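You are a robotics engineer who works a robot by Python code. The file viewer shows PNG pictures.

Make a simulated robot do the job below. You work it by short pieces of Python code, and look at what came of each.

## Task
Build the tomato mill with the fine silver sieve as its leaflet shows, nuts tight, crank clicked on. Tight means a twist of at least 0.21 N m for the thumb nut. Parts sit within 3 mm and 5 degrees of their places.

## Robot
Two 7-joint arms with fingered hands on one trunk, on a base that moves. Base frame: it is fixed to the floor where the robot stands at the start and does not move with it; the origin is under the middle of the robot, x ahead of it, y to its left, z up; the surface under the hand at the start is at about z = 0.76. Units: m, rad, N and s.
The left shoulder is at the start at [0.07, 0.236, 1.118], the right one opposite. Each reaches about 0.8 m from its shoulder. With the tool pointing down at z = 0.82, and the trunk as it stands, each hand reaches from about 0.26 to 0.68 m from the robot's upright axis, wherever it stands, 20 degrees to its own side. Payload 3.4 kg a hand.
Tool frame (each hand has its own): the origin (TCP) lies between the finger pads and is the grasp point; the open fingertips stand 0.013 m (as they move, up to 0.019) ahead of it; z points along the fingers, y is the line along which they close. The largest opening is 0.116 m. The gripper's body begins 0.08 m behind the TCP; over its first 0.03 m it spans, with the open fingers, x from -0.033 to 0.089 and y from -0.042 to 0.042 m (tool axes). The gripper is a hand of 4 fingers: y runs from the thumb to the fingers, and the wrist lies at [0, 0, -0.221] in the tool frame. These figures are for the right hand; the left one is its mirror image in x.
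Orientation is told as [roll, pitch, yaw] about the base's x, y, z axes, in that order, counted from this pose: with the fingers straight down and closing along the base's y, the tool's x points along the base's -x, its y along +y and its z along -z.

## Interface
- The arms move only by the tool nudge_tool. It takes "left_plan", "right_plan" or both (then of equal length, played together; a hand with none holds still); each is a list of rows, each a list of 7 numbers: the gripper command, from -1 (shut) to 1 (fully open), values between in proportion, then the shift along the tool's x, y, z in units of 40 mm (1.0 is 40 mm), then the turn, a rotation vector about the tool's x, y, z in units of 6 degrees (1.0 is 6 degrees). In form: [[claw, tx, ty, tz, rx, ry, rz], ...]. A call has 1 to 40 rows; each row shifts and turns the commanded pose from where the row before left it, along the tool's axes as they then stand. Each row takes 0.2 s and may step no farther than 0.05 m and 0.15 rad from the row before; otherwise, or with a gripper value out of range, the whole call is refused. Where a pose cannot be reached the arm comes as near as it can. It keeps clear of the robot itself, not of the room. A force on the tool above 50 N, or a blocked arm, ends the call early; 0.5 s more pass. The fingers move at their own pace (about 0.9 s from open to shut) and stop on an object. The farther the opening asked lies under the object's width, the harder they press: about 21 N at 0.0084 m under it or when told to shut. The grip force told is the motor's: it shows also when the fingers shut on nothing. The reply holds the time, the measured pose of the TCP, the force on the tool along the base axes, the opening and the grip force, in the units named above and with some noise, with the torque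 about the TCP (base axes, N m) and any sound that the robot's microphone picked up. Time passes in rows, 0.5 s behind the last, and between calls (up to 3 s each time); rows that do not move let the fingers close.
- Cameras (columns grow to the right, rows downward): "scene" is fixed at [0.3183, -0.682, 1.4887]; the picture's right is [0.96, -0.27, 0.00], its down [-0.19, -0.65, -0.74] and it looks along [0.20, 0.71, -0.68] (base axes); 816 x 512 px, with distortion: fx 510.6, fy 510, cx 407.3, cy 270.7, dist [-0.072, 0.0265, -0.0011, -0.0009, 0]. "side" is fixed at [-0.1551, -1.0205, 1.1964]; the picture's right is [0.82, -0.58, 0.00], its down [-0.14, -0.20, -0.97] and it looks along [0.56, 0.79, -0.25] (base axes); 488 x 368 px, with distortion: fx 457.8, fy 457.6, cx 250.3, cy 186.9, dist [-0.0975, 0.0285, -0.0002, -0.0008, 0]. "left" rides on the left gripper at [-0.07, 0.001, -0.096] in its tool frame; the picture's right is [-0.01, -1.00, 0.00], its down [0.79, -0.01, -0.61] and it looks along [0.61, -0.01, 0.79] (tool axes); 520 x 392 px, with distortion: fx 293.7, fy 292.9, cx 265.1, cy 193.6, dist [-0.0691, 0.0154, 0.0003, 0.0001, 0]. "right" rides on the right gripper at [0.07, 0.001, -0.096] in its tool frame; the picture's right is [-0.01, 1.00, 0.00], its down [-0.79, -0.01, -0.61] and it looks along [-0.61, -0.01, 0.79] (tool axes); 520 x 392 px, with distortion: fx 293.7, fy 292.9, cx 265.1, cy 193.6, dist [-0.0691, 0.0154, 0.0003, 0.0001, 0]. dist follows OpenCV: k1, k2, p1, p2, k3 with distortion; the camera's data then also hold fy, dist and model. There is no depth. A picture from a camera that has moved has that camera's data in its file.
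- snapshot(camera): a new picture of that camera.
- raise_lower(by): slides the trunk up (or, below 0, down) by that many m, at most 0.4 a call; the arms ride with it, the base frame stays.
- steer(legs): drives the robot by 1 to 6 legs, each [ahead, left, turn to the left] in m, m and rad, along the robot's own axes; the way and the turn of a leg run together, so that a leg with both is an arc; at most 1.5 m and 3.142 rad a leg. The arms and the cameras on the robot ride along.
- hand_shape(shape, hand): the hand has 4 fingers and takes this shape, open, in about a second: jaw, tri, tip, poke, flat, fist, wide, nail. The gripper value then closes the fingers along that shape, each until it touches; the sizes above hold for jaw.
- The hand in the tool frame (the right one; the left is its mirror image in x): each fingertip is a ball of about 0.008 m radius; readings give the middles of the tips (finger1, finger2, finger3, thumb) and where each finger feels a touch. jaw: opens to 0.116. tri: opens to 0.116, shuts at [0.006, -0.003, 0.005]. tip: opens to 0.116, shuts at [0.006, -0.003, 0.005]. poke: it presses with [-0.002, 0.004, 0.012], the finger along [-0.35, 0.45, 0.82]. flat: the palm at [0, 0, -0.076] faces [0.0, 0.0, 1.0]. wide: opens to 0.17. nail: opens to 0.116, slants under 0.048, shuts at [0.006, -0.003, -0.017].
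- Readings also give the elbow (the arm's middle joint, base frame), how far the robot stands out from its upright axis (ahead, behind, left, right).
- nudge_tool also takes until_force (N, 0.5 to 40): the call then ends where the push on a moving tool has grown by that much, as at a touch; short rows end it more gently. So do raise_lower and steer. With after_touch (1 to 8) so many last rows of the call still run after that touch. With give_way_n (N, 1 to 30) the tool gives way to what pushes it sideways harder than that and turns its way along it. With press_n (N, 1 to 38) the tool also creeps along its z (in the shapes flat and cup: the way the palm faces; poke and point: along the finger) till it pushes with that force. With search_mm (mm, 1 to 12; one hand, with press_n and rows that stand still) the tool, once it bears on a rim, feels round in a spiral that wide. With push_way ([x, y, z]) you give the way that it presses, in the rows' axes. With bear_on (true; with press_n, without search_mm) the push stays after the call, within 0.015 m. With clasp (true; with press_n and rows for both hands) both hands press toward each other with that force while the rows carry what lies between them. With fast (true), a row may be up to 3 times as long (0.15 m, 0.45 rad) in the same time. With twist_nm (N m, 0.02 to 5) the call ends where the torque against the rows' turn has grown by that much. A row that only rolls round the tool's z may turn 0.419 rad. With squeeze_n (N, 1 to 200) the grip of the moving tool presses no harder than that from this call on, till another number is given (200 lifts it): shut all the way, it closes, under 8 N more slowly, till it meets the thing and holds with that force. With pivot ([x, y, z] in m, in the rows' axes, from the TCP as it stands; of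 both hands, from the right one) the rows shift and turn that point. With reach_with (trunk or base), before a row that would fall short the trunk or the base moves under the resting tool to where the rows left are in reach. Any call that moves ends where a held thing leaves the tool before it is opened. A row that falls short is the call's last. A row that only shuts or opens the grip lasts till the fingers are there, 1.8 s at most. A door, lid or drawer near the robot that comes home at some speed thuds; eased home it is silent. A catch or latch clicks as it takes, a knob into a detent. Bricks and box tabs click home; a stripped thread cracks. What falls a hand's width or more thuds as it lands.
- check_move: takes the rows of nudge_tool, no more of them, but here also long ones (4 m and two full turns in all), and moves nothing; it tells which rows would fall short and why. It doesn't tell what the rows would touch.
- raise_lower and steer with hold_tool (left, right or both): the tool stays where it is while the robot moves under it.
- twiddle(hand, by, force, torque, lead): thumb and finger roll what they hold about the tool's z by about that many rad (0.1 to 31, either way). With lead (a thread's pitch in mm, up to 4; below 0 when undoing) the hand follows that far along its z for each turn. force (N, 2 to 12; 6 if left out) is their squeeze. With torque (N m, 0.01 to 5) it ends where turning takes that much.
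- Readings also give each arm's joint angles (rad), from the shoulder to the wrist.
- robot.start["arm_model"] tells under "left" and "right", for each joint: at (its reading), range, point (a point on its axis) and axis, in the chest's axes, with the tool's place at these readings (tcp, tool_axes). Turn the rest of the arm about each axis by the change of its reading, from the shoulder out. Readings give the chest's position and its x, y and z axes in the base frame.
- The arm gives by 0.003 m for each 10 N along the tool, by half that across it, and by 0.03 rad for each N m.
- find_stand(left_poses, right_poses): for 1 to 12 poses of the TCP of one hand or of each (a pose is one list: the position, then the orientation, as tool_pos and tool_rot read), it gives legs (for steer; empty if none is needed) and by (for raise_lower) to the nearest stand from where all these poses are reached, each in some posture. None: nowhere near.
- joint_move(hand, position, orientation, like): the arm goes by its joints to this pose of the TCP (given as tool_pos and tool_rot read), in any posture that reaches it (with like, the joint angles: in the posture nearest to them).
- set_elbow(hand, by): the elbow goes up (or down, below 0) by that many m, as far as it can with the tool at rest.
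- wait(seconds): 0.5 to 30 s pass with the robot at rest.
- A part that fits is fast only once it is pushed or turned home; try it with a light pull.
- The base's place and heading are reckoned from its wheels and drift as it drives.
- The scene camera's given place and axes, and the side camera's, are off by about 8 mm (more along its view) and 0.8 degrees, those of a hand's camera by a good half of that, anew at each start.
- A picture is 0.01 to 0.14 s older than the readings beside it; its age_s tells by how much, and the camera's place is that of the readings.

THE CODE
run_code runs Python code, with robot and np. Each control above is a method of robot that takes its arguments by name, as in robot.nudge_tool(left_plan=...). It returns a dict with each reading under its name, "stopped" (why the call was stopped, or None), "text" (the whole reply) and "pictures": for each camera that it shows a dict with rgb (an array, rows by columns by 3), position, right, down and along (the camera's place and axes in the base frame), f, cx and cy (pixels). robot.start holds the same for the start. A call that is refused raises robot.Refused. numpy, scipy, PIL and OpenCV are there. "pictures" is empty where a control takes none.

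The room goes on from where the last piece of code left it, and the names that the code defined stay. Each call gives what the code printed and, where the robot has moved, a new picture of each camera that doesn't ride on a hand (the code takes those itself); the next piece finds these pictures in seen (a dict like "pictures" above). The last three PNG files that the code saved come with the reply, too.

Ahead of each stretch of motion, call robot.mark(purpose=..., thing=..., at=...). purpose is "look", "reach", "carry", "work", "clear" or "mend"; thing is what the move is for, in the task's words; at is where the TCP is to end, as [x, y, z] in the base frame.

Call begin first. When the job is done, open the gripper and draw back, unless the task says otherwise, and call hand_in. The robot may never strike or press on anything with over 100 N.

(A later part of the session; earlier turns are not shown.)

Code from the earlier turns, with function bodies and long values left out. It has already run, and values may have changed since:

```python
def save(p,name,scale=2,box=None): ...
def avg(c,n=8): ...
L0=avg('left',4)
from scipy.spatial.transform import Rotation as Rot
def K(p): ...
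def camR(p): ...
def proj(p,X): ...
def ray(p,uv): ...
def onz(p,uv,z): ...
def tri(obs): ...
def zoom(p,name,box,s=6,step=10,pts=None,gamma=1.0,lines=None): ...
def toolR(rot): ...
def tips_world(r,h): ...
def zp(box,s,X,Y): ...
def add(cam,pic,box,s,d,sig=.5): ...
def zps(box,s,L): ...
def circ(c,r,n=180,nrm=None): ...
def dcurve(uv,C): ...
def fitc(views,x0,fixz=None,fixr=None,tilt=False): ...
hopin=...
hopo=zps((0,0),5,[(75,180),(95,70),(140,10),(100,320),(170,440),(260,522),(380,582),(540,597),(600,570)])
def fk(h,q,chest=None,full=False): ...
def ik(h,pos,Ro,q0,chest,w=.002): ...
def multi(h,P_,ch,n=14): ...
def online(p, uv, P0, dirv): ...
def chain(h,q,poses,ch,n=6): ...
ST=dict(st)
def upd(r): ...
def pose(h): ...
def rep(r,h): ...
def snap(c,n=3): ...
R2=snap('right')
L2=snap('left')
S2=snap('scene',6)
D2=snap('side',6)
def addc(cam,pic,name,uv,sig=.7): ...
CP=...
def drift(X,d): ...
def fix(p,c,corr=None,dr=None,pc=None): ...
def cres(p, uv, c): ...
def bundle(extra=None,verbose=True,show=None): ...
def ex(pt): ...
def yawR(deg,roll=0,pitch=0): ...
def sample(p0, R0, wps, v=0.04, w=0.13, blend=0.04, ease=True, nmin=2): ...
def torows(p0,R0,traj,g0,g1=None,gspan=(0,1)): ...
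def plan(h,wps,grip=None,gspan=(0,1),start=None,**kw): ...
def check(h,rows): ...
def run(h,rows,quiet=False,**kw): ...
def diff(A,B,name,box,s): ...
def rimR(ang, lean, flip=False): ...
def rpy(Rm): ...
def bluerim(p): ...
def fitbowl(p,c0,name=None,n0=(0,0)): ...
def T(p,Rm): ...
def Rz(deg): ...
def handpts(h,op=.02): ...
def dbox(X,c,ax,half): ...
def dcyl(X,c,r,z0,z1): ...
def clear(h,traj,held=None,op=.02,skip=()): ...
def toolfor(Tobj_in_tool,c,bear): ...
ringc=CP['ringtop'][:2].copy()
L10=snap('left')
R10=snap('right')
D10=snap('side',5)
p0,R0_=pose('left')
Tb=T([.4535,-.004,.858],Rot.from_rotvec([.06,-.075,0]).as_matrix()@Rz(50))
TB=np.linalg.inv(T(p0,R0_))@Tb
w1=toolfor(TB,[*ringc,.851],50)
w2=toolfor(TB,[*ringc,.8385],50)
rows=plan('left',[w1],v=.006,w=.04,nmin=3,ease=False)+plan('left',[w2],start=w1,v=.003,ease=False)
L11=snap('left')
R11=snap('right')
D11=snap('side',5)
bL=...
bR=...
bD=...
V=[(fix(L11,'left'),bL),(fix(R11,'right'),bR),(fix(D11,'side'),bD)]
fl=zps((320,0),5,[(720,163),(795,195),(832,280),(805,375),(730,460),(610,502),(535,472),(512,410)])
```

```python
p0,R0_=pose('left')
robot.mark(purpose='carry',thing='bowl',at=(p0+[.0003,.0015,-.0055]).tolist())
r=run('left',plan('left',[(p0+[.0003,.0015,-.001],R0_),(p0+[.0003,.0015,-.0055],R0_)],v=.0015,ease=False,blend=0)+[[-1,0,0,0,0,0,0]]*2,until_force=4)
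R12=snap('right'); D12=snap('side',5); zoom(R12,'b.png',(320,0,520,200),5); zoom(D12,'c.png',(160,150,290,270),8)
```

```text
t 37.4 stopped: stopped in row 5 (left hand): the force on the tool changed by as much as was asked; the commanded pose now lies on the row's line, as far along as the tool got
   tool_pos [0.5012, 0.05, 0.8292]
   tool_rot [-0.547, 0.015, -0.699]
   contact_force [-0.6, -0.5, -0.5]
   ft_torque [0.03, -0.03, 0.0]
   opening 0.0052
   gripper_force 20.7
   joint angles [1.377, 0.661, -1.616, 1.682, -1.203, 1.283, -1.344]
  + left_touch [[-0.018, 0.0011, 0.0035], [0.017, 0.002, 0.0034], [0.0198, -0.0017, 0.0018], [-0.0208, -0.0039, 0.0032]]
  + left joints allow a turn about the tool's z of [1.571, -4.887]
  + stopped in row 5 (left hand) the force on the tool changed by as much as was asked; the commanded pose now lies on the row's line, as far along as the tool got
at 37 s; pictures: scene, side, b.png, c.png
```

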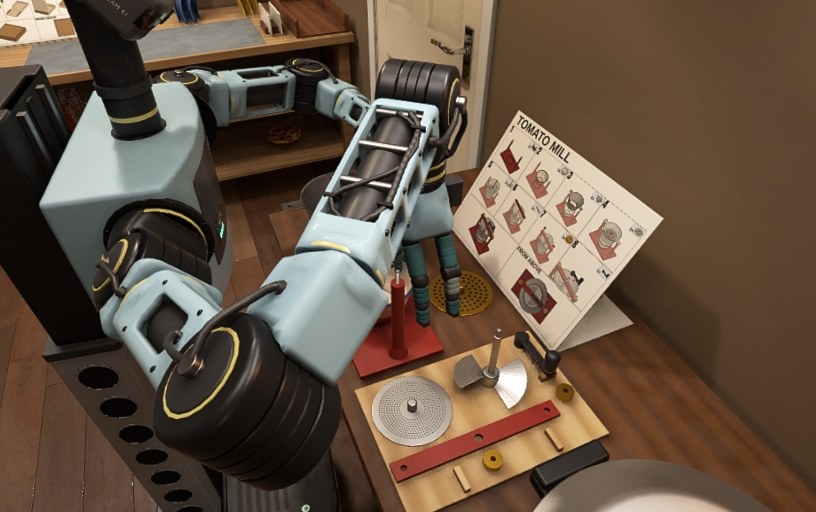

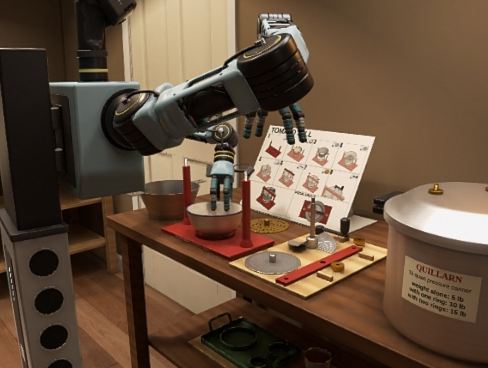

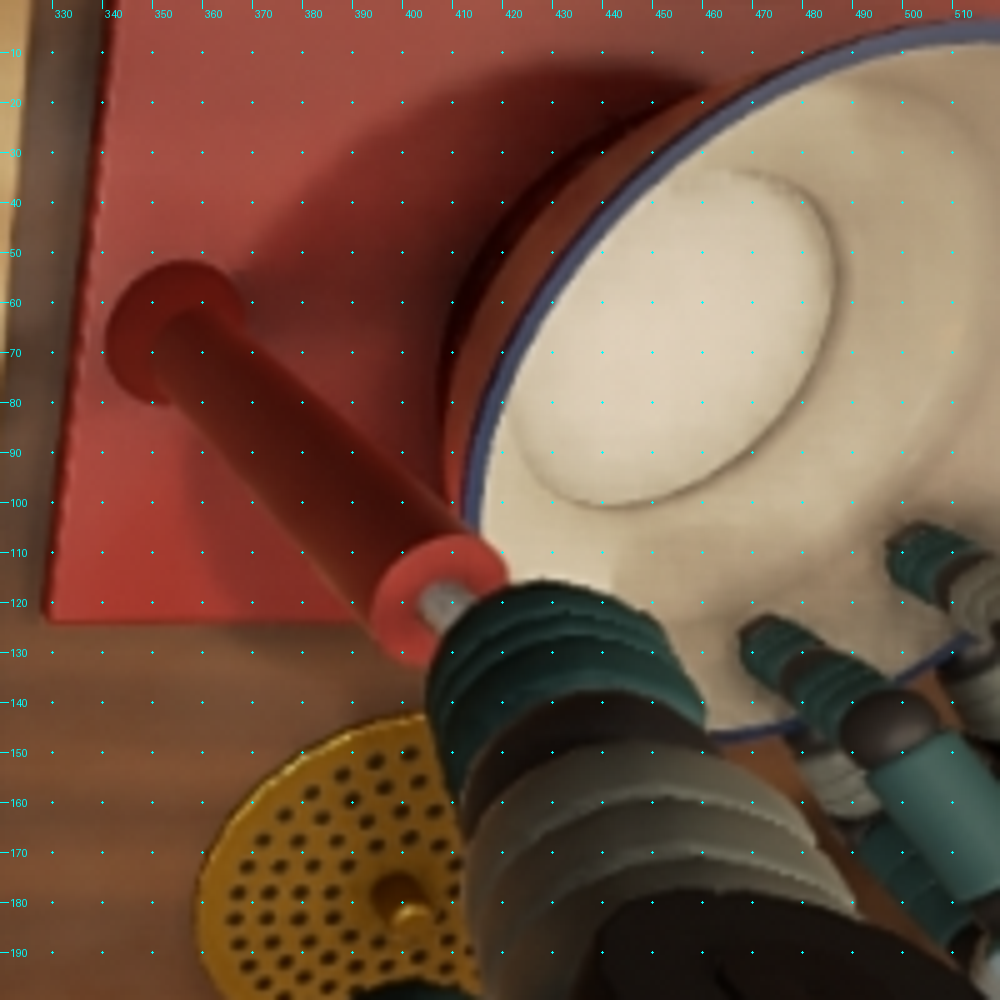

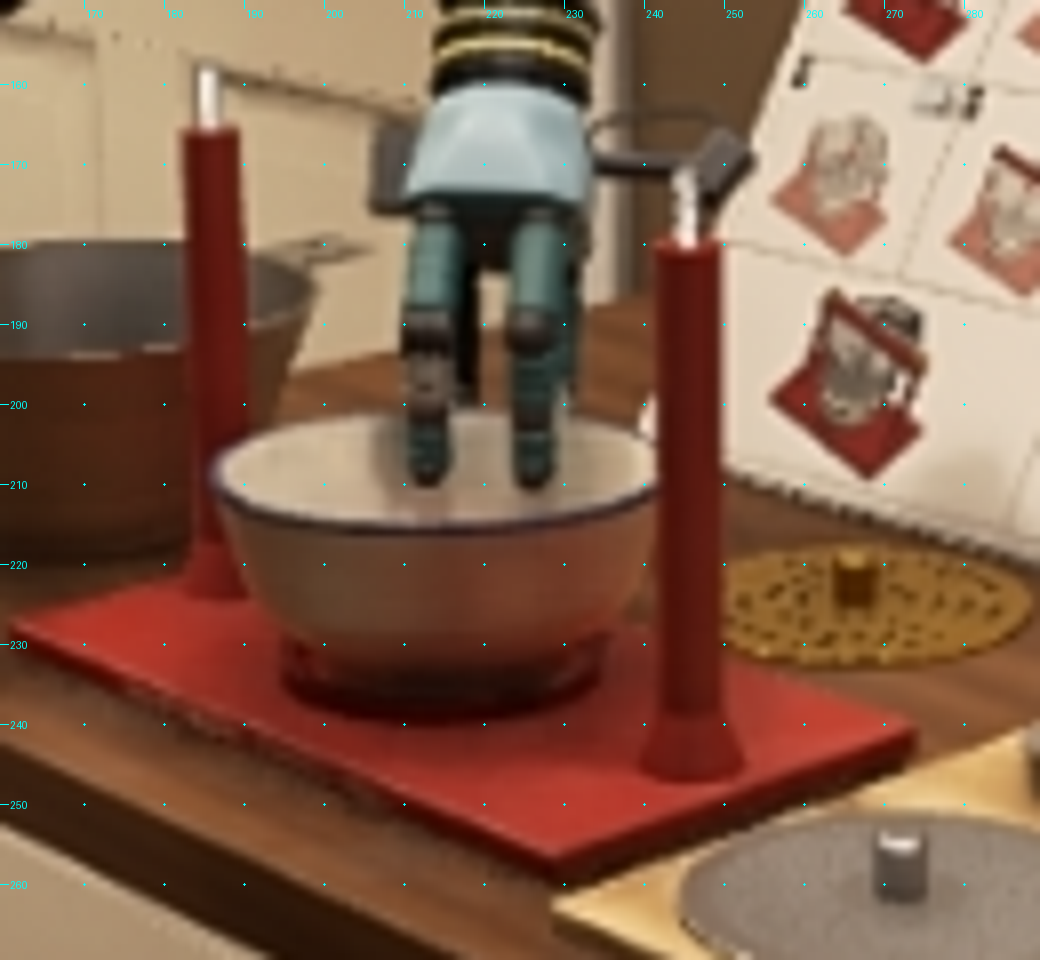

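```python
L12=snap('left'); p0,R0_=pose('left'); q=fix(L12,'left')
def intool(q,uv,p0,R0_,xpl):
    d=ray(q,uv)@R0_; o=(q['position']-p0)@R0_; t=(xpl-o[0])/d[:,0]; return o+d*t[:,None]
print(intool(q,zps((0,0),2,[(505,270),(442,312),(250,385),(190,690),(655,312),(840,410),(870,690),(330,430),(328,680),(766,490),(775,680)]),p0,R0_,-.019))
print(intool(q,zps((0,0),2,[(500,425),(445,475),(368,660),(375,780),(702,640),(702,780)]),p0,R0_,.019))
print(ST['left_fingertips'])
L=fix(L0,'left')
print('ledge',fitc([(L,hopo),(fix(L2,'left'),zps((0,0),2.5,[(128,305),(138,268),(160,245),(270,460),(320,462),(360,445),(385,420)]))],[.45,.28,.763,.066]))
S=fix(S2,'scene'); print('near ear',onz(S,zps((270,160),12,[(126,527),(172,628),(240,550),(212,553),(268,548)]),.8494))
zoom(L2,'a.png',(0,20,100,130),9,10,gamma=1.3)
zoom(D2,'b.png',(120,170,210,228),14,10,gamma=.6,pts=np.r_[proj(fix(D2,'side'),circ([.4527,.282,.756],.070,40)),proj(fix(D2,'side'),circ([.4527,.282,.8494],.099,40))])
```

```text
[[-0.019   0.0065  0.0077]
 [-0.019   0.0162 -0.0075]
 [-0.019   0.0402 -0.0272]
 [-0.019   0.0301 -0.0684]
 [-0.019  -0.0183 -0.0073]
 [-0.019  -0.0384 -0.0323]
 [-0.019  -0.0257 -0.0685]
 [-0.019   0.0268 -0.0363]
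 [-0.019   0.0189 -0.0673]
 [-0.019  -0.0239 -0.0462]
 [-0.019  -0.018  -0.0675]]
[[ 0.019   0.0083  0.0083]
 [ 0.019   0.0189 -0.0071]
 [ 0.019   0.0265 -0.046 ]
 [ 0.019   0.0223 -0.0624]
 [ 0.019  -0.0249 -0.0429]
 [ 0.019  -0.0205 -0.0626]]
[[-0.019, 0.0058, 0.0026], [0.0188, 0.0078, 0.0014], [0.0187, -0.0069, 0.0025], [-0.0191, -0.0077, 0.003]]
ledge (array([0.4513, 0.284 , 0.7605, 0.0685]), np.float64(0.4))
near ear [[0.3106 0.2797 0.8494]
 [0.3158 0.2457 0.8494]
 [0.33   0.2669 0.8494]
 [0.325  0.2672 0.8494]
 [0.335  0.2662 0.8494]]
at 37 s; pictures: a.png, b.png
```

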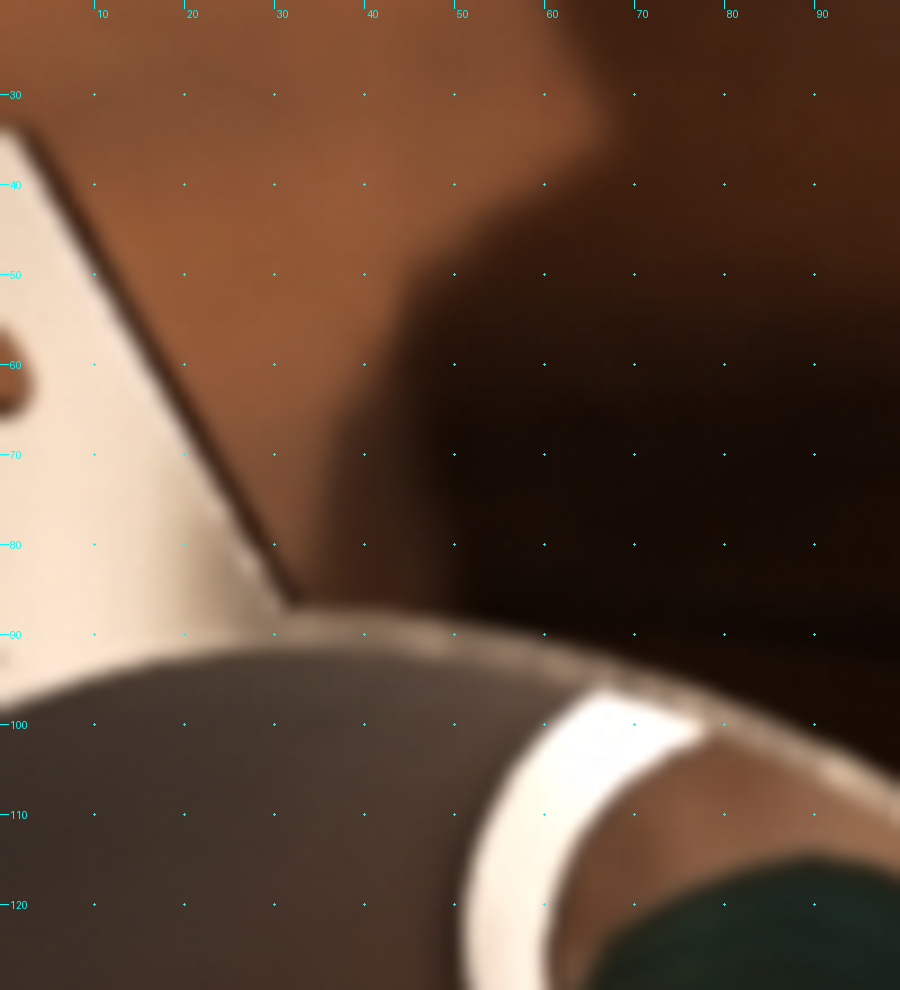

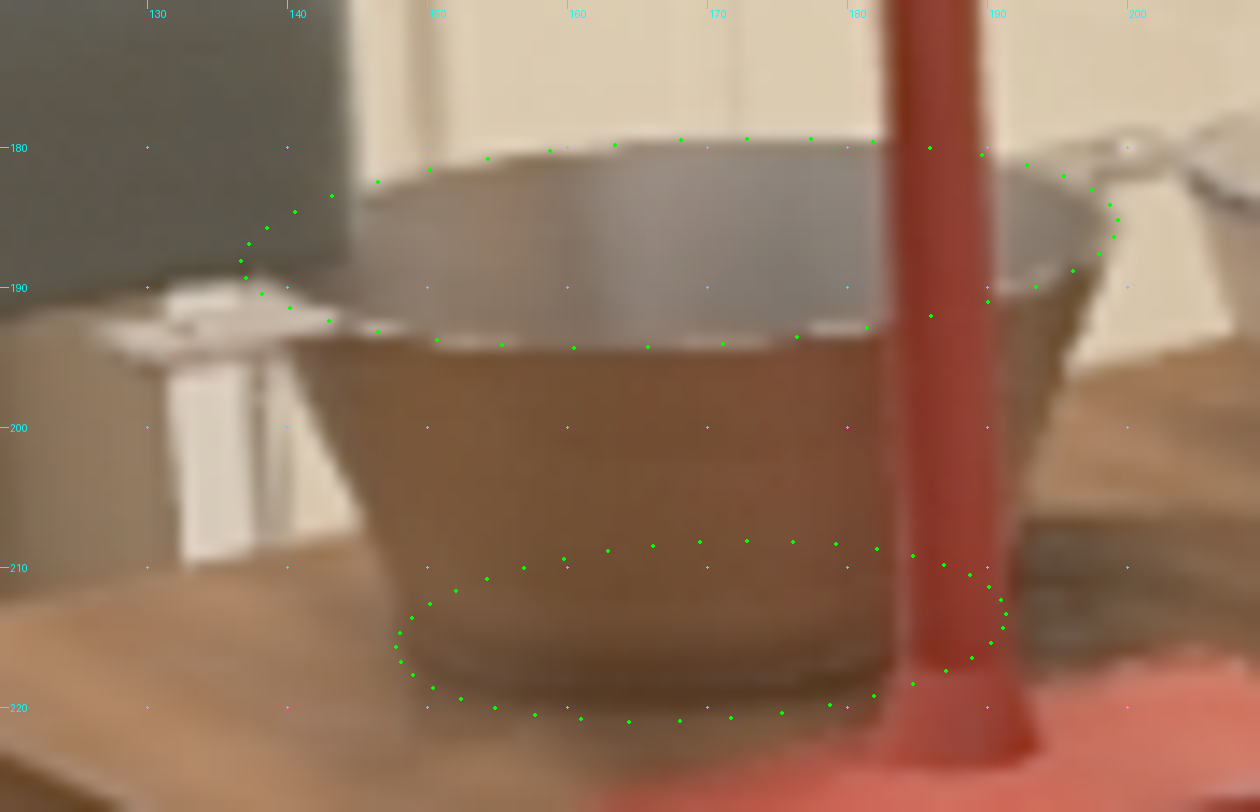

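```python
Ch=np.array([.4530,.2820,0]); HB=97.8
def wallpose(C,bear,depth,lean,zr=.8494):
    a=np.radians(bear); u=np.array([np.cos(a),np.sin(a),0]); s=np.radians(18)
    rr=.0975-depth*np.sin(s); W=np.array([C[0],C[1],zr-depth*np.cos(s)])+np.sqrt(rr**2-.019**2)*u
    Rm=rimR(bear,lean); return W-.004*Rm[:,2],Rm
p0,R0_=pose('left'); u=np.array([np.cos(np.radians(50)),np.sin(np.radians(50)),0])
pre=wallpose(Ch,HB,-.035,20)
wps=[(p0+.015*u+[0,0,.045],rimR(50,28)),(np.array([.565,.14,.915]),rimR(60,20)),(np.array([.53,.33,.925]),rimR(85,18)),pre]
tr=sample(p0,R0_,wps,v=.04,blend=.03); clear('left',tr,op=.032); rows=torows(p0,R0_,tr,-.64); check('left',rows); print(len(rows),pre[0])
robot.mark(purpose='clear',thing='bowl',at=wps[0][0].tolist())
r=run('left',[[-.64,0,0,0,0,0,0]]); 
R13=snap('right'); zoom(R13,'b.png',(320,0,520,200),5)
```

```text
clear {'postL': (0.05, 0), 'postR': (0.133, 0), 'leaflet': (0.141, 4), 'hopper': (0.026, 12), 'cooker': (0.465, 0), 'rotor': (0.239, 0)}
check: every row is in reach
left fingertips at the last pose, as now bent (base frame): [[0.457, 0.397, 0.881], [0.419, 0.394, 0.883], [0.421, 0.381, 0.885], [0.459, 0.384, 0.886]]
14 [0.4383 0.389  0.8864]
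t 38.5 stopped: None
   tool_pos [0.5006, 0.0501, 0.8277]
   tool_rot [-0.549, 0.015, -0.699]
   contact_force [-0.5, 0.2, 0.2]
   ft_torque [0.02, 0.02, 0.02]
   opening 0.0307
   gripper_force 0.0
   joint angles [1.375, 0.663, -1.616, 1.686, -1.203, 1.281, -1.344]
  + left_mean force [0.01, -0.11, 0.36]
  + right_mean force [0.07, 0.03, 0.2]
  + left joints allow a turn about the tool's z of [1.571, -4.887]
at 39 s; pictures: scene, side, b.png
```

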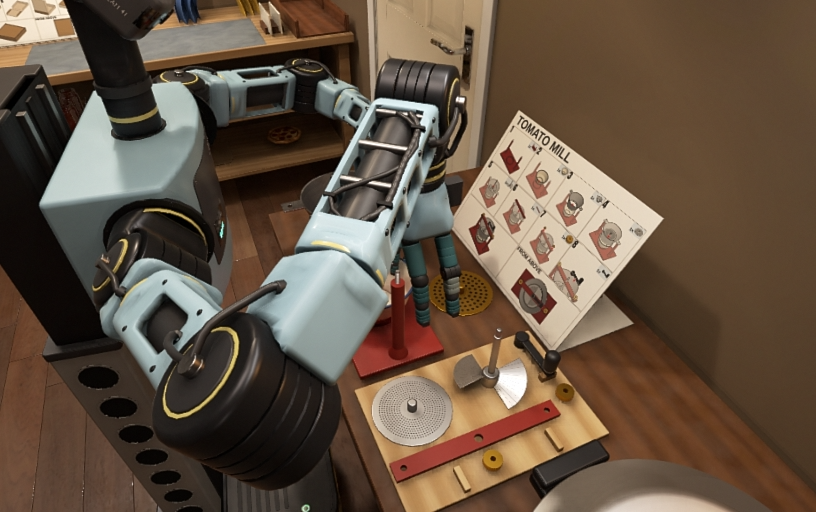

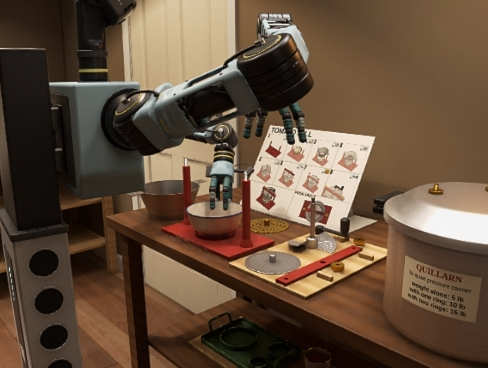

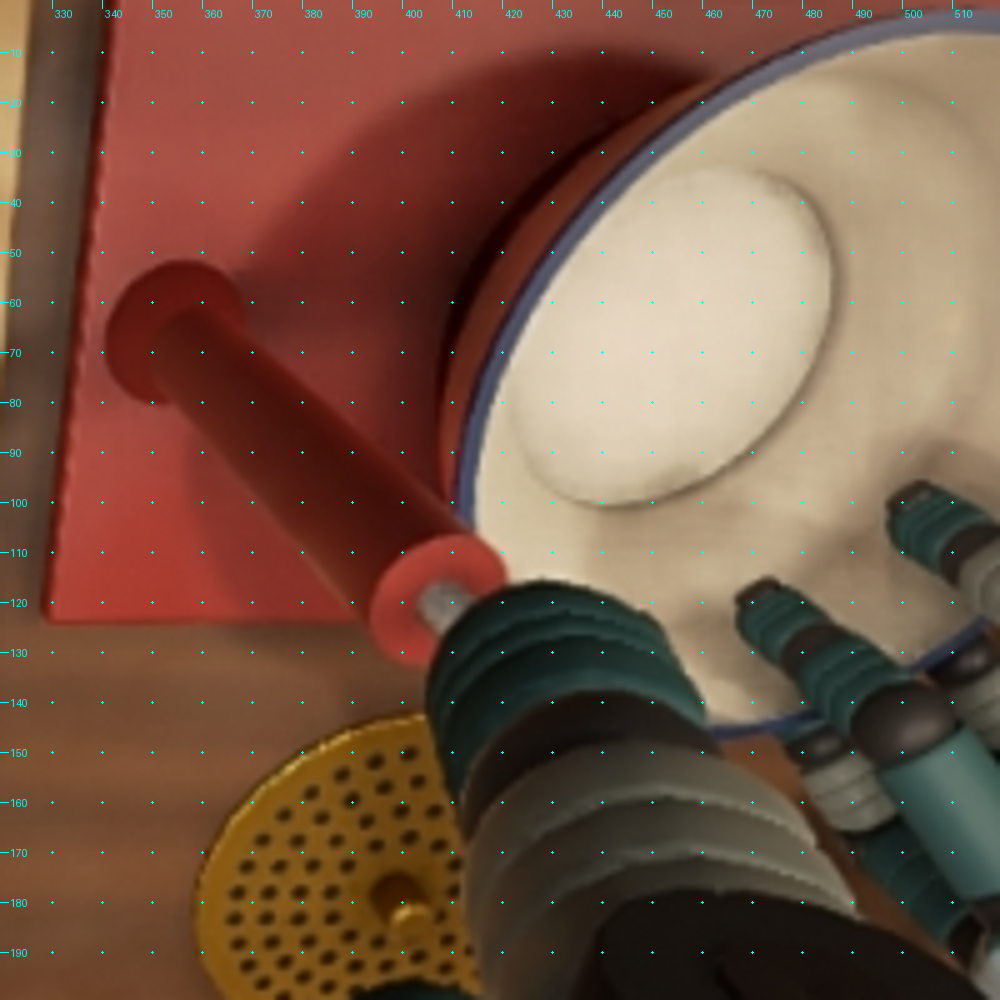

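```python
p0,R0_=pose('left')
tr=sample(p0,R0_,wps,v=.04,blend=.03); rows=torows(p0,R0_,tr,-.64)
run('left',rows[:3],quiet=True) if 0 else None
robot.mark(purpose='reach',thing='hopper',at=pre[0].tolist())
r=run('left',rows); print(pre[0],rpy(pre[1]),r['left_elbow'])
L14=snap('left'); R14=snap('right'); D14=snap('side',5); save(L14,'a.png',2.5); zoom(R14,'b.png',(320,0,520,200),5); zoom(D14,'c.png',(120,130,290,270),7)
```

```text
t 41.8 stopped: None
   tool_pos [0.4386, 0.3907, 0.8873]
   tool_rot [-0.344, -0.007, 0.135]
   contact_force [-0.4, -0.5, -1.0]
   ft_torque [0.0, -0.01, -0.02]
   opening 0.0303
   gripper_force 0.1
   joint angles [1.511, 1.845, -1.566, 2.079, -1.26, 1.389, -1.237]
  + left joints allow a turn about the tool's z of [1.745, -4.189]
[0.4383 0.389  0.8864] [-0.3491  0.      0.1361] [0.1237, 0.508, 1.1137]
at 42 s; pictures: scene, side, a.png, b.png, c.png
```

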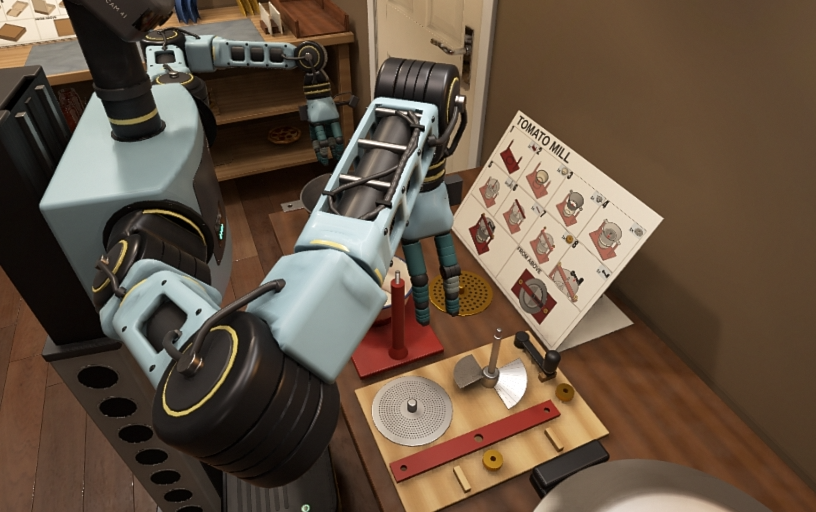

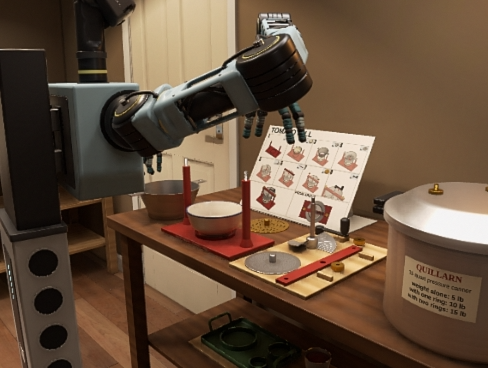

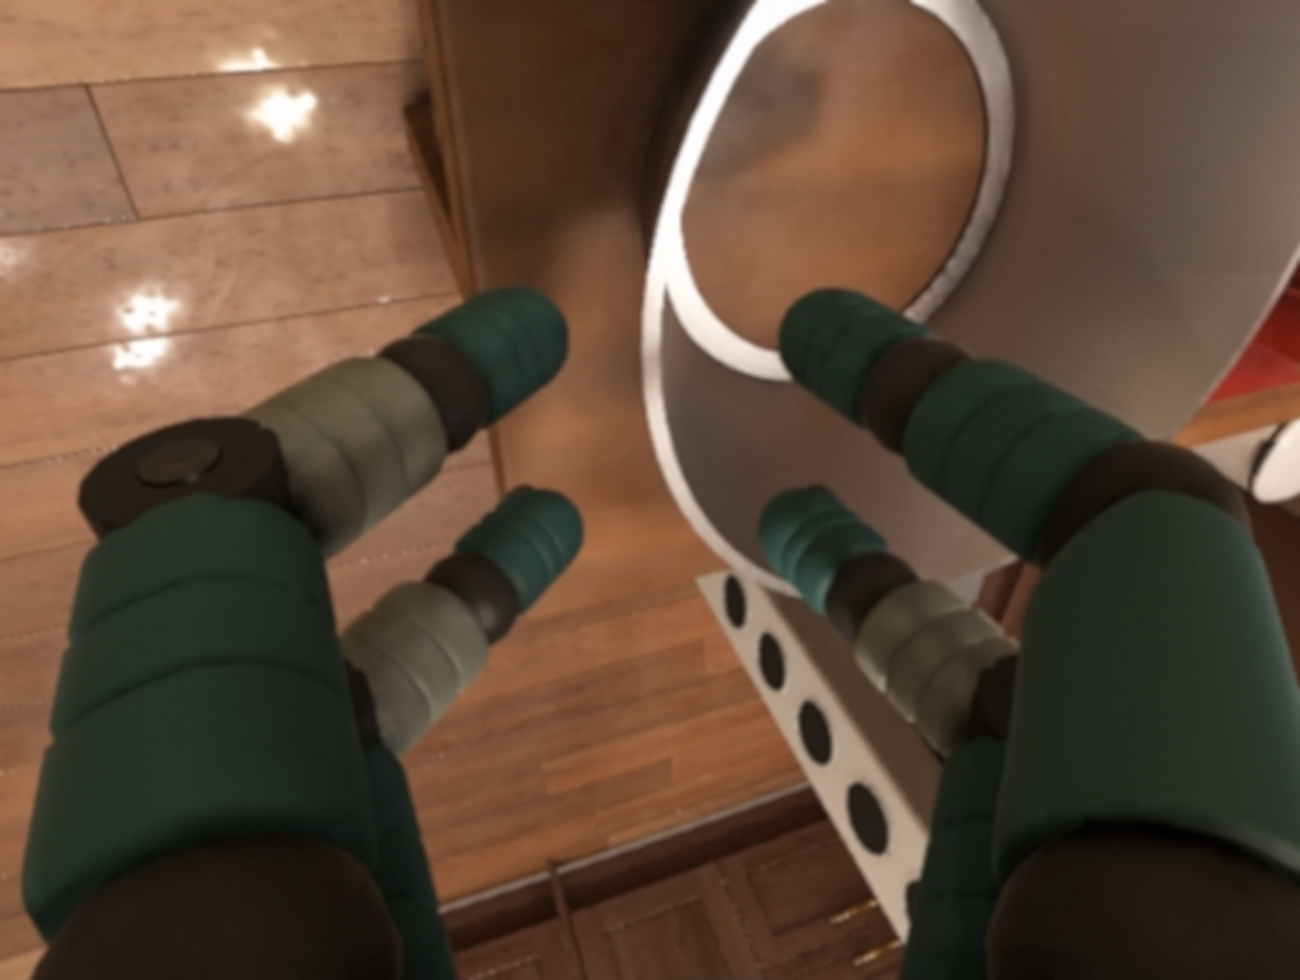

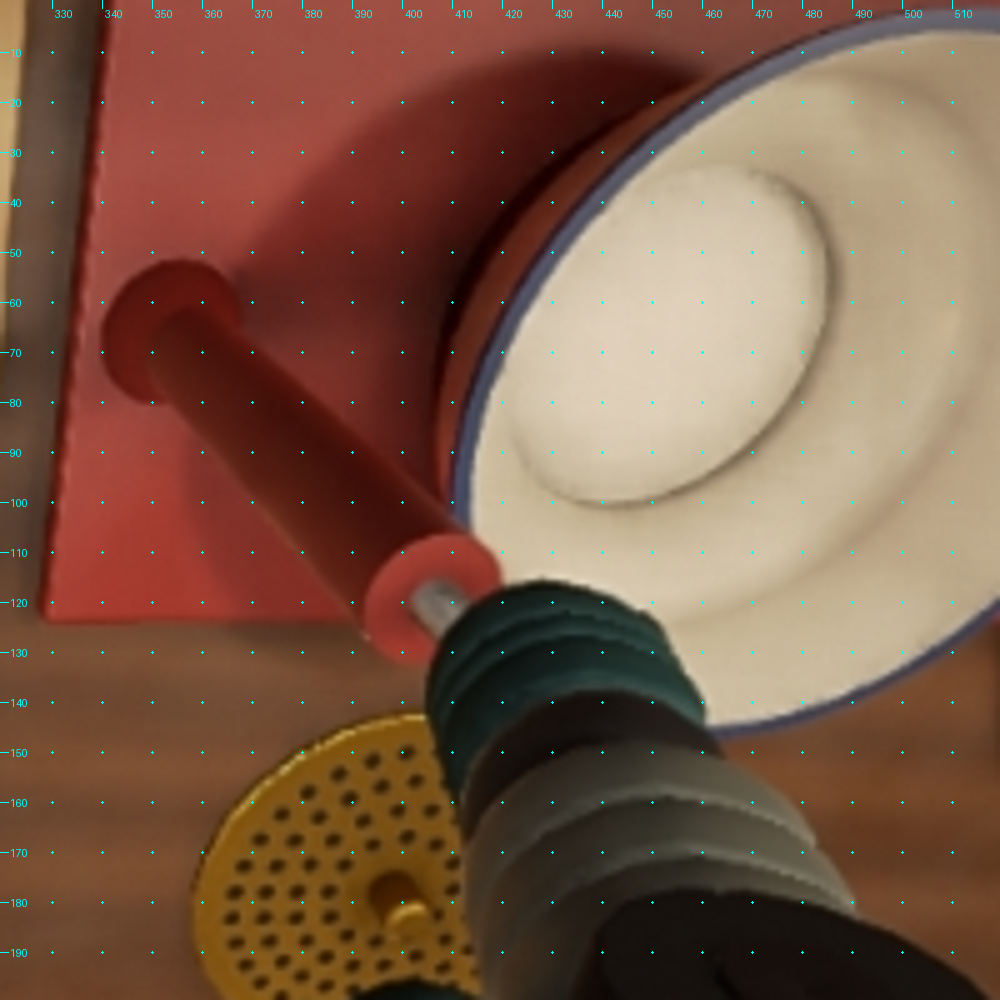

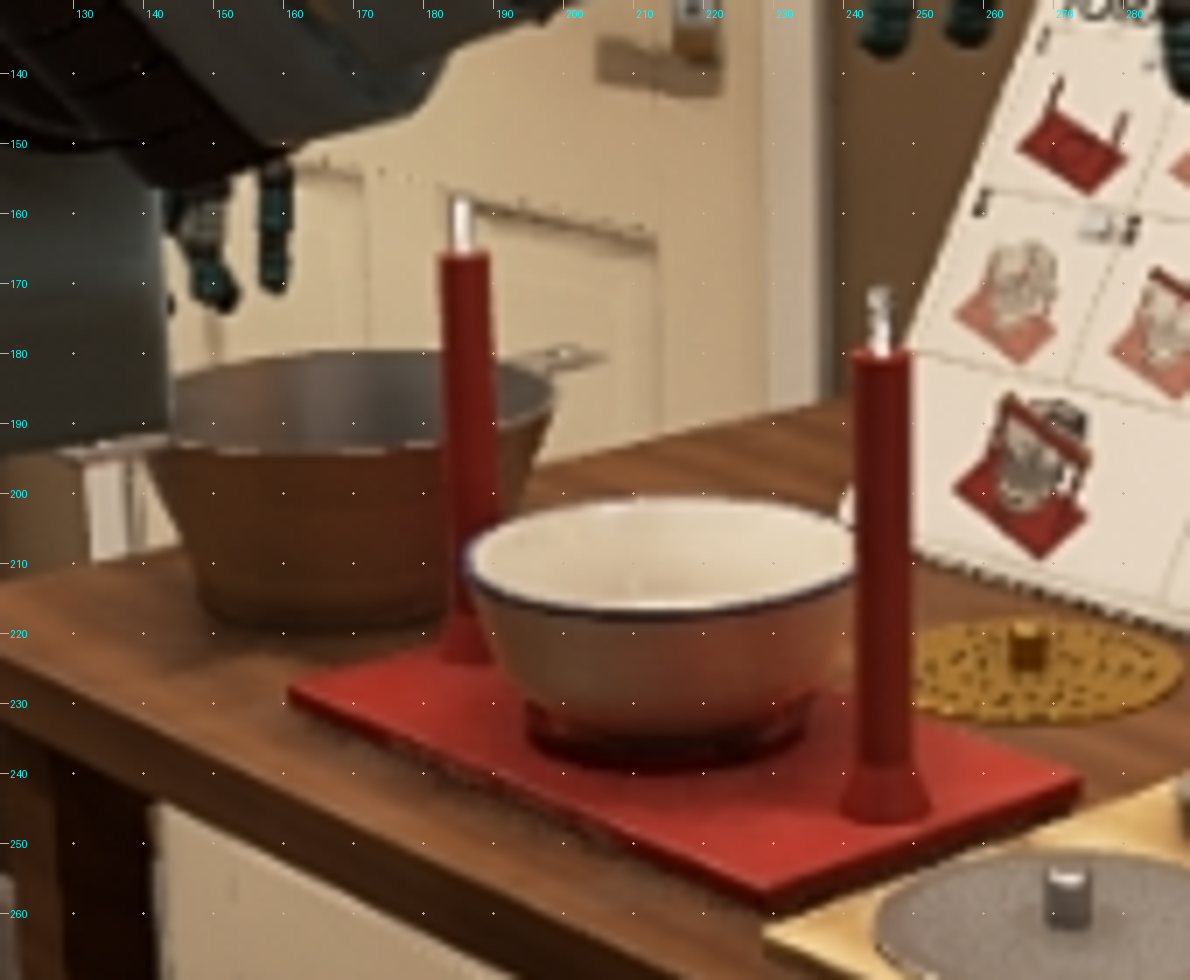

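```python
h14=zps((0,0),2.5,[(765,5),(722,80),(690,155),(657,260),(651,360),(662,440),(690,505),(735,560),(775,583),(1178,432),(1225,368),(1262,312),(1296,255)])
q=fix(L14,'left'); print(fitc([(q,h14)],CP['hoprim'],fixz=.8494),fitc([(q,h14)],CP['hoprim'],fixr=.0976))
addc('left',L14,'hoprim',h14)
CP['ledge']=np.array([.452,.283,.761,.068]); CP['ledgein']=np.array([.452,.283,.761,.057])
addc('left',L14,'ledge',zps((0,0),2.5,[(970,2),(1003,60),(1014,130),(1003,205),(970,270),(930,318),(780,380),(720,360),(680,315)]))
addc('left',L0,'ledge',hopo); addc('left',L2,'ledge',zps((0,0),2.5,[(128,305),(138,268),(160,245),(270,460),(320,462),(360,445),(385,420)]))
addc('left',L14,'ledgein',zps((0,0),2.5,[(920,5),(968,55),(987,130),(975,205),(945,265),(910,305),(770,349),(722,322),(692,275),(682,225),(780,25)]))
addc('left',L0,'ledgein',hopin)
_ex2=ex
def ex(pt):
    r=_ex2(pt)
    r+=list((pt['Cledge'][:2]-pt['Choprim'][:2])/.0003)+list((pt['Cledge'][:3]-pt['Cledgein'][:3])/.0003)
    return r
bundle(ex,show=['sL','sR','tL','tR','sp','rt'])
```

```text
(array([0.4523, 0.2816, 0.8494, 0.0986]), np.float64(0.61)) (array([0.4528, 0.2832, 0.8507, 0.0976]), np.float64(0.61))
scene [-0.0075 -0.0005  0.011   0.0076 -0.0022  0.001 ]
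side [-0.0067 -0.0041 -0.0057  0.0004 -0.0015 -0.005 ]
left [-0.0022 -0.005  -0.0065 -0.0015  0.0005  0.0063]
right [-0.0034  0.0037 -0.0111  0.0039 -0.0019  0.004 ]
drift [ 0.0014 -0.0004 -0.0011]
rt [ 0.6032 -0.2241  0.901 ]
sL [0.4356 0.1223 0.9676]
sR [ 0.4693 -0.1261  0.9676]
sp [ 0.462  -0.2432  0.7899]
tL [0.4357 0.1223 0.9434]
tR [ 0.4694 -0.126   0.9435]
bowl [0.6941 0.3178 0.8277 0.0769]
hoprim [0.4524 0.2825 0.8493 0.0979]
ledge [0.4523 0.2827 0.7626 0.0679]
ledgein [0.4525 0.2827 0.7622 0.0572]
ringtop [ 0.4526 -0.0019  0.7785  0.049 ]
sieve [ 0.462  -0.2432  0.771   0.0656]
big [('right', 'ringtop', [1.2]), ('scene', 'tip6', [0.8, -1.1]), ('right', 'ch', [-0.1, 1.0]), ('left', 'sp', [1.4, -0.1]), ('left', 'ledge', [1.2])]
at 42 s; pictures: none, as the robot has not moved
```

```python
Ch=np.array([.4525,.2824,0])
g1=wallpose(Ch,HB,.042,25); g2=wallpose(Ch,HB,.066,30)
robot.mark(purpose='reach',thing='hopper',at=g2[0].tolist())
r=run('left',plan('left',[g1],v=.022),quiet=True)
r=run('left',plan('left',[g2],v=.005,ease=False),until_force=4); print(g2[0],rpy(g2[1]),r['left_fingertips'])
L15=snap('left'); save(L15,'a.png',2); zoom(snap('side',4),'c.png',(120,130,230,230),9)
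```

```text
t 45.2 stopped: None
   tool_pos [0.4418, 0.3594, 0.789]
   tool_rot [-0.516, -0.002, 0.137]
   contact_force [-0.5, 0.4, -0.2]
   ft_torque [-0.02, 0.01, 0.02]
   opening 0.0303
   gripper_force 0.2
   joint angles [1.335, 1.733, -1.792, 1.962, -1.147, 0.998, -1.457]
  + left joints allow a turn about the tool's z of [1.571, -4.363]
[0.4421 0.3584 0.7901] [-0.5236  0.      0.1361] [[-0.0188, 0.0229, 0.0039], [0.019, 0.023, 0.0045], [0.0185, -0.0224, 0.0052], [-0.0182, -0.0232, 0.0044]]
at 45 s; pictures: scene, side, a.png, c.png
```

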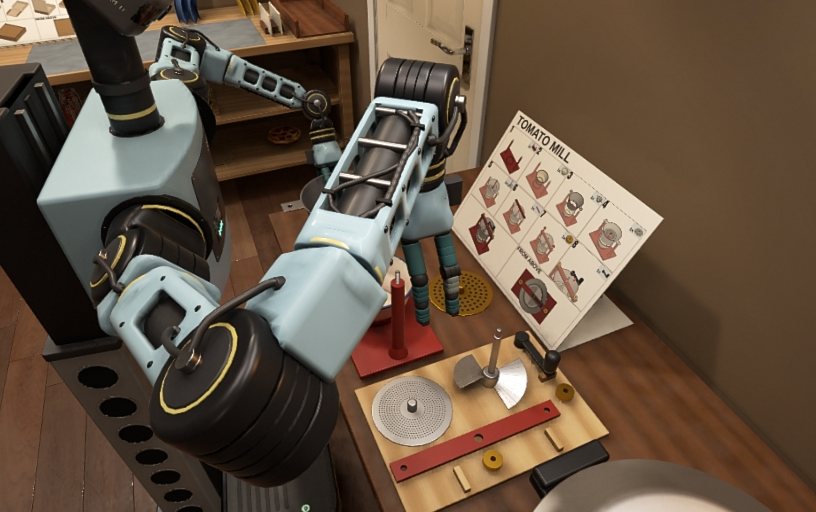

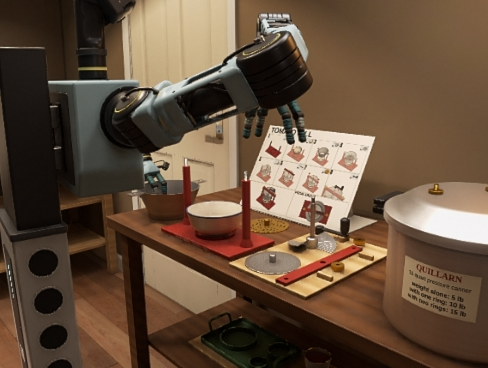

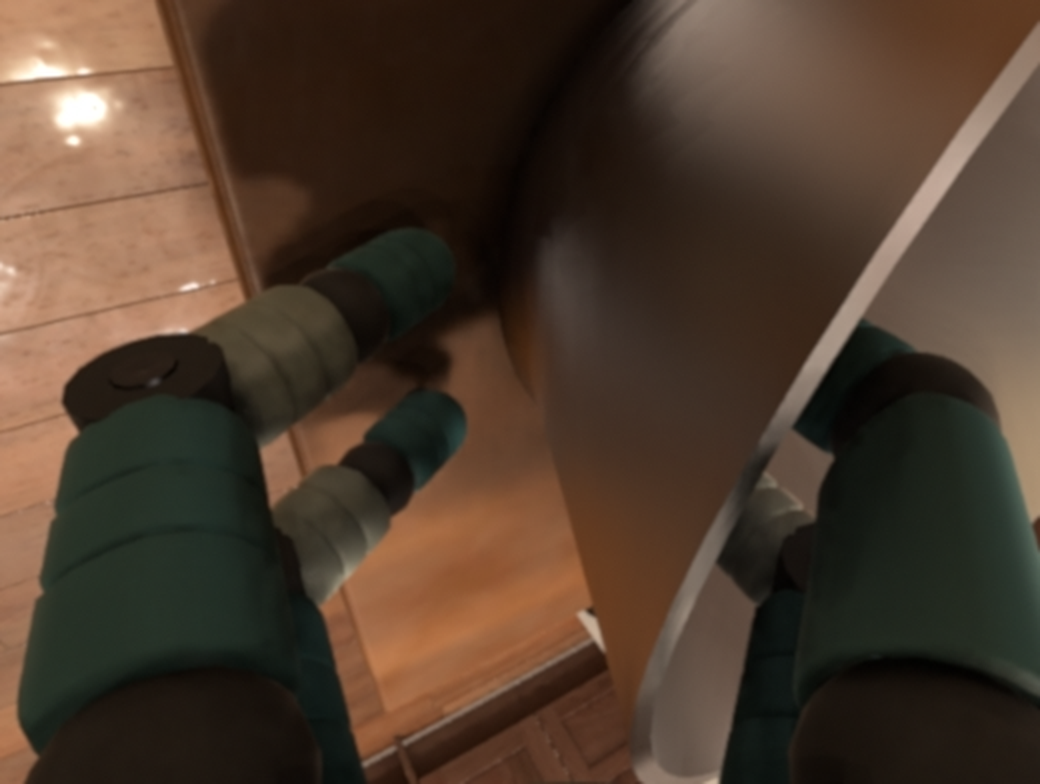

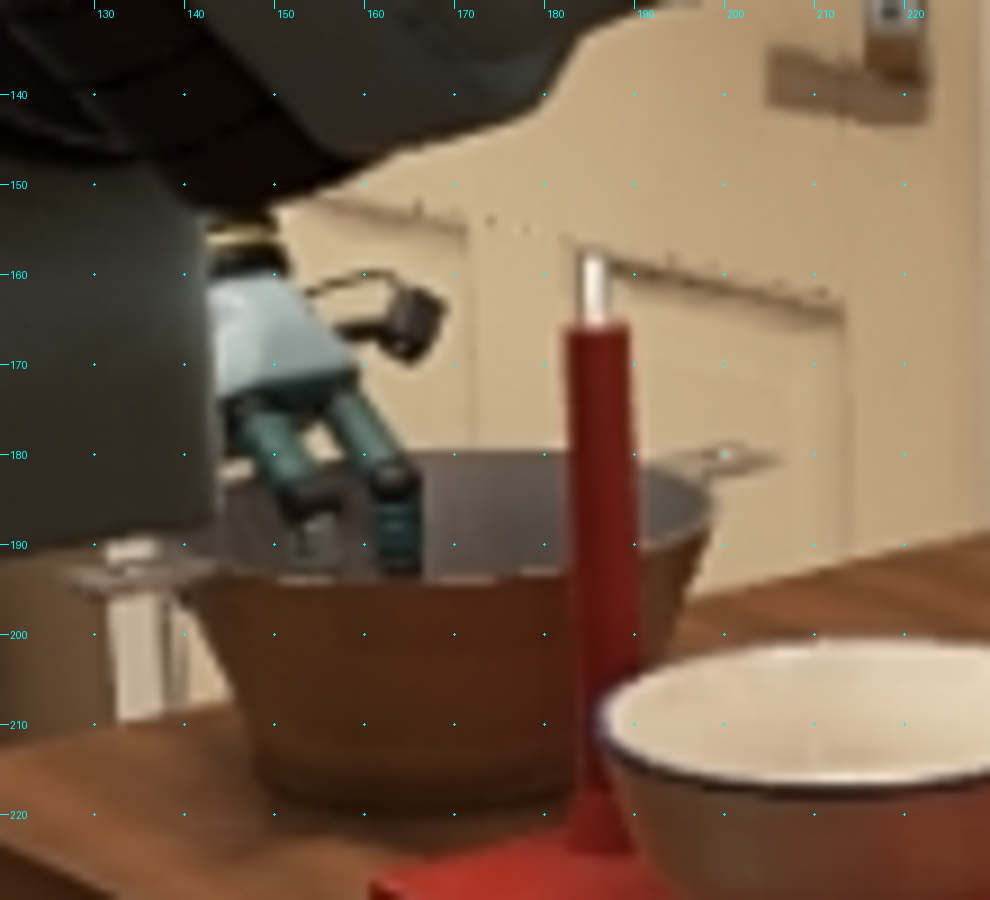

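```python
r=run('left',[[-1,0,0,0,0,0,0]]*3); print(r['left_fingertips'])
L16=snap('left'); P16=pose('left')
if r['left_gripper_force']>15:
    p0,R0_=pose('left'); robot.mark(purpose='carry',thing='hopper',at=(p0+[0,0,.03]).tolist())
    r=run('left',plan('left',[(p0+[0,0,.03],R0_)],v=.01)+[[-1,0,0,0,0,0,0]]*2); print(r['left_fingertips'])
L17=snap('left'); D17=snap('side',5); S17=snap('scene',4); save(L16,'a.png',1.5); save(L17,'b.png',1.5); zoom(D17,'c.png',(120,130,230,230),9)
```

```text
t 48.0 stopped: None
   tool_pos [0.4419, 0.3593, 0.7885]
   tool_rot [-0.515, -0.001, 0.137]
   contact_force [0.5, 0.0, -0.4]
   ft_torque [0.04, 0.08, 0.02]
   opening 0.0047
   gripper_force 20.6
   joint angles [1.333, 1.731, -1.792, 1.962, -1.148, 0.998, -1.454]
  + left_mean force [0.03, -0.38, 0.07]
  + left_touch [[-0.0183, 0.0015, 0.0042], [0.0176, 0.002, 0.0036], [0.0195, -0.0016, 0.0028], [-0.0195, -0.0022, 0.0023]]
  + right_mean force [-0.09, -0.03, -0.01]
  + left joints allow a turn about the tool's z of [1.571, -4.363]
[[-0.019, 0.0063, 0.0035], [0.0191, 0.0068, 0.003], [0.0187, -0.0055, 0.004], [-0.0187, -0.007, 0.003]]
t 49.7 stopped: None
   tool_pos [0.442, 0.3598, 0.8209]
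   tool_rot [-0.52, -0.003, 0.129]
   contact_force [0.0, -1.2, -2.7]
   ft_torque [0.2, 0.04, -0.02]
   opening 0.0048
   gripper_force 21.5
   joint angles [1.358, 1.777, -1.721, 2.007, -1.141, 1.082, -1.419]
  + left_mean force [-0.32, 0.31, -2.38]
  + left_touch [[-0.0177, 0.0006, 0.0032], [0.0181, 0.0017, 0.0046], [0.0195, -0.0022, 0.0023], [-0.0185, -0.0026, 0.0008]]
  + right_mean force [0.16, 0.13, 0.31]
  + left joints allow a turn about the tool's z of [1.571, -4.363]
[[-0.0195, 0.0065, 0.0015], [0.0191, 0.0068, 0.003], [0.0187, -0.0055, 0.004], [-0.0187, -0.007, 0.003]]
at 50 s; pictures: scene, side, a.png, b.png, c.png
```

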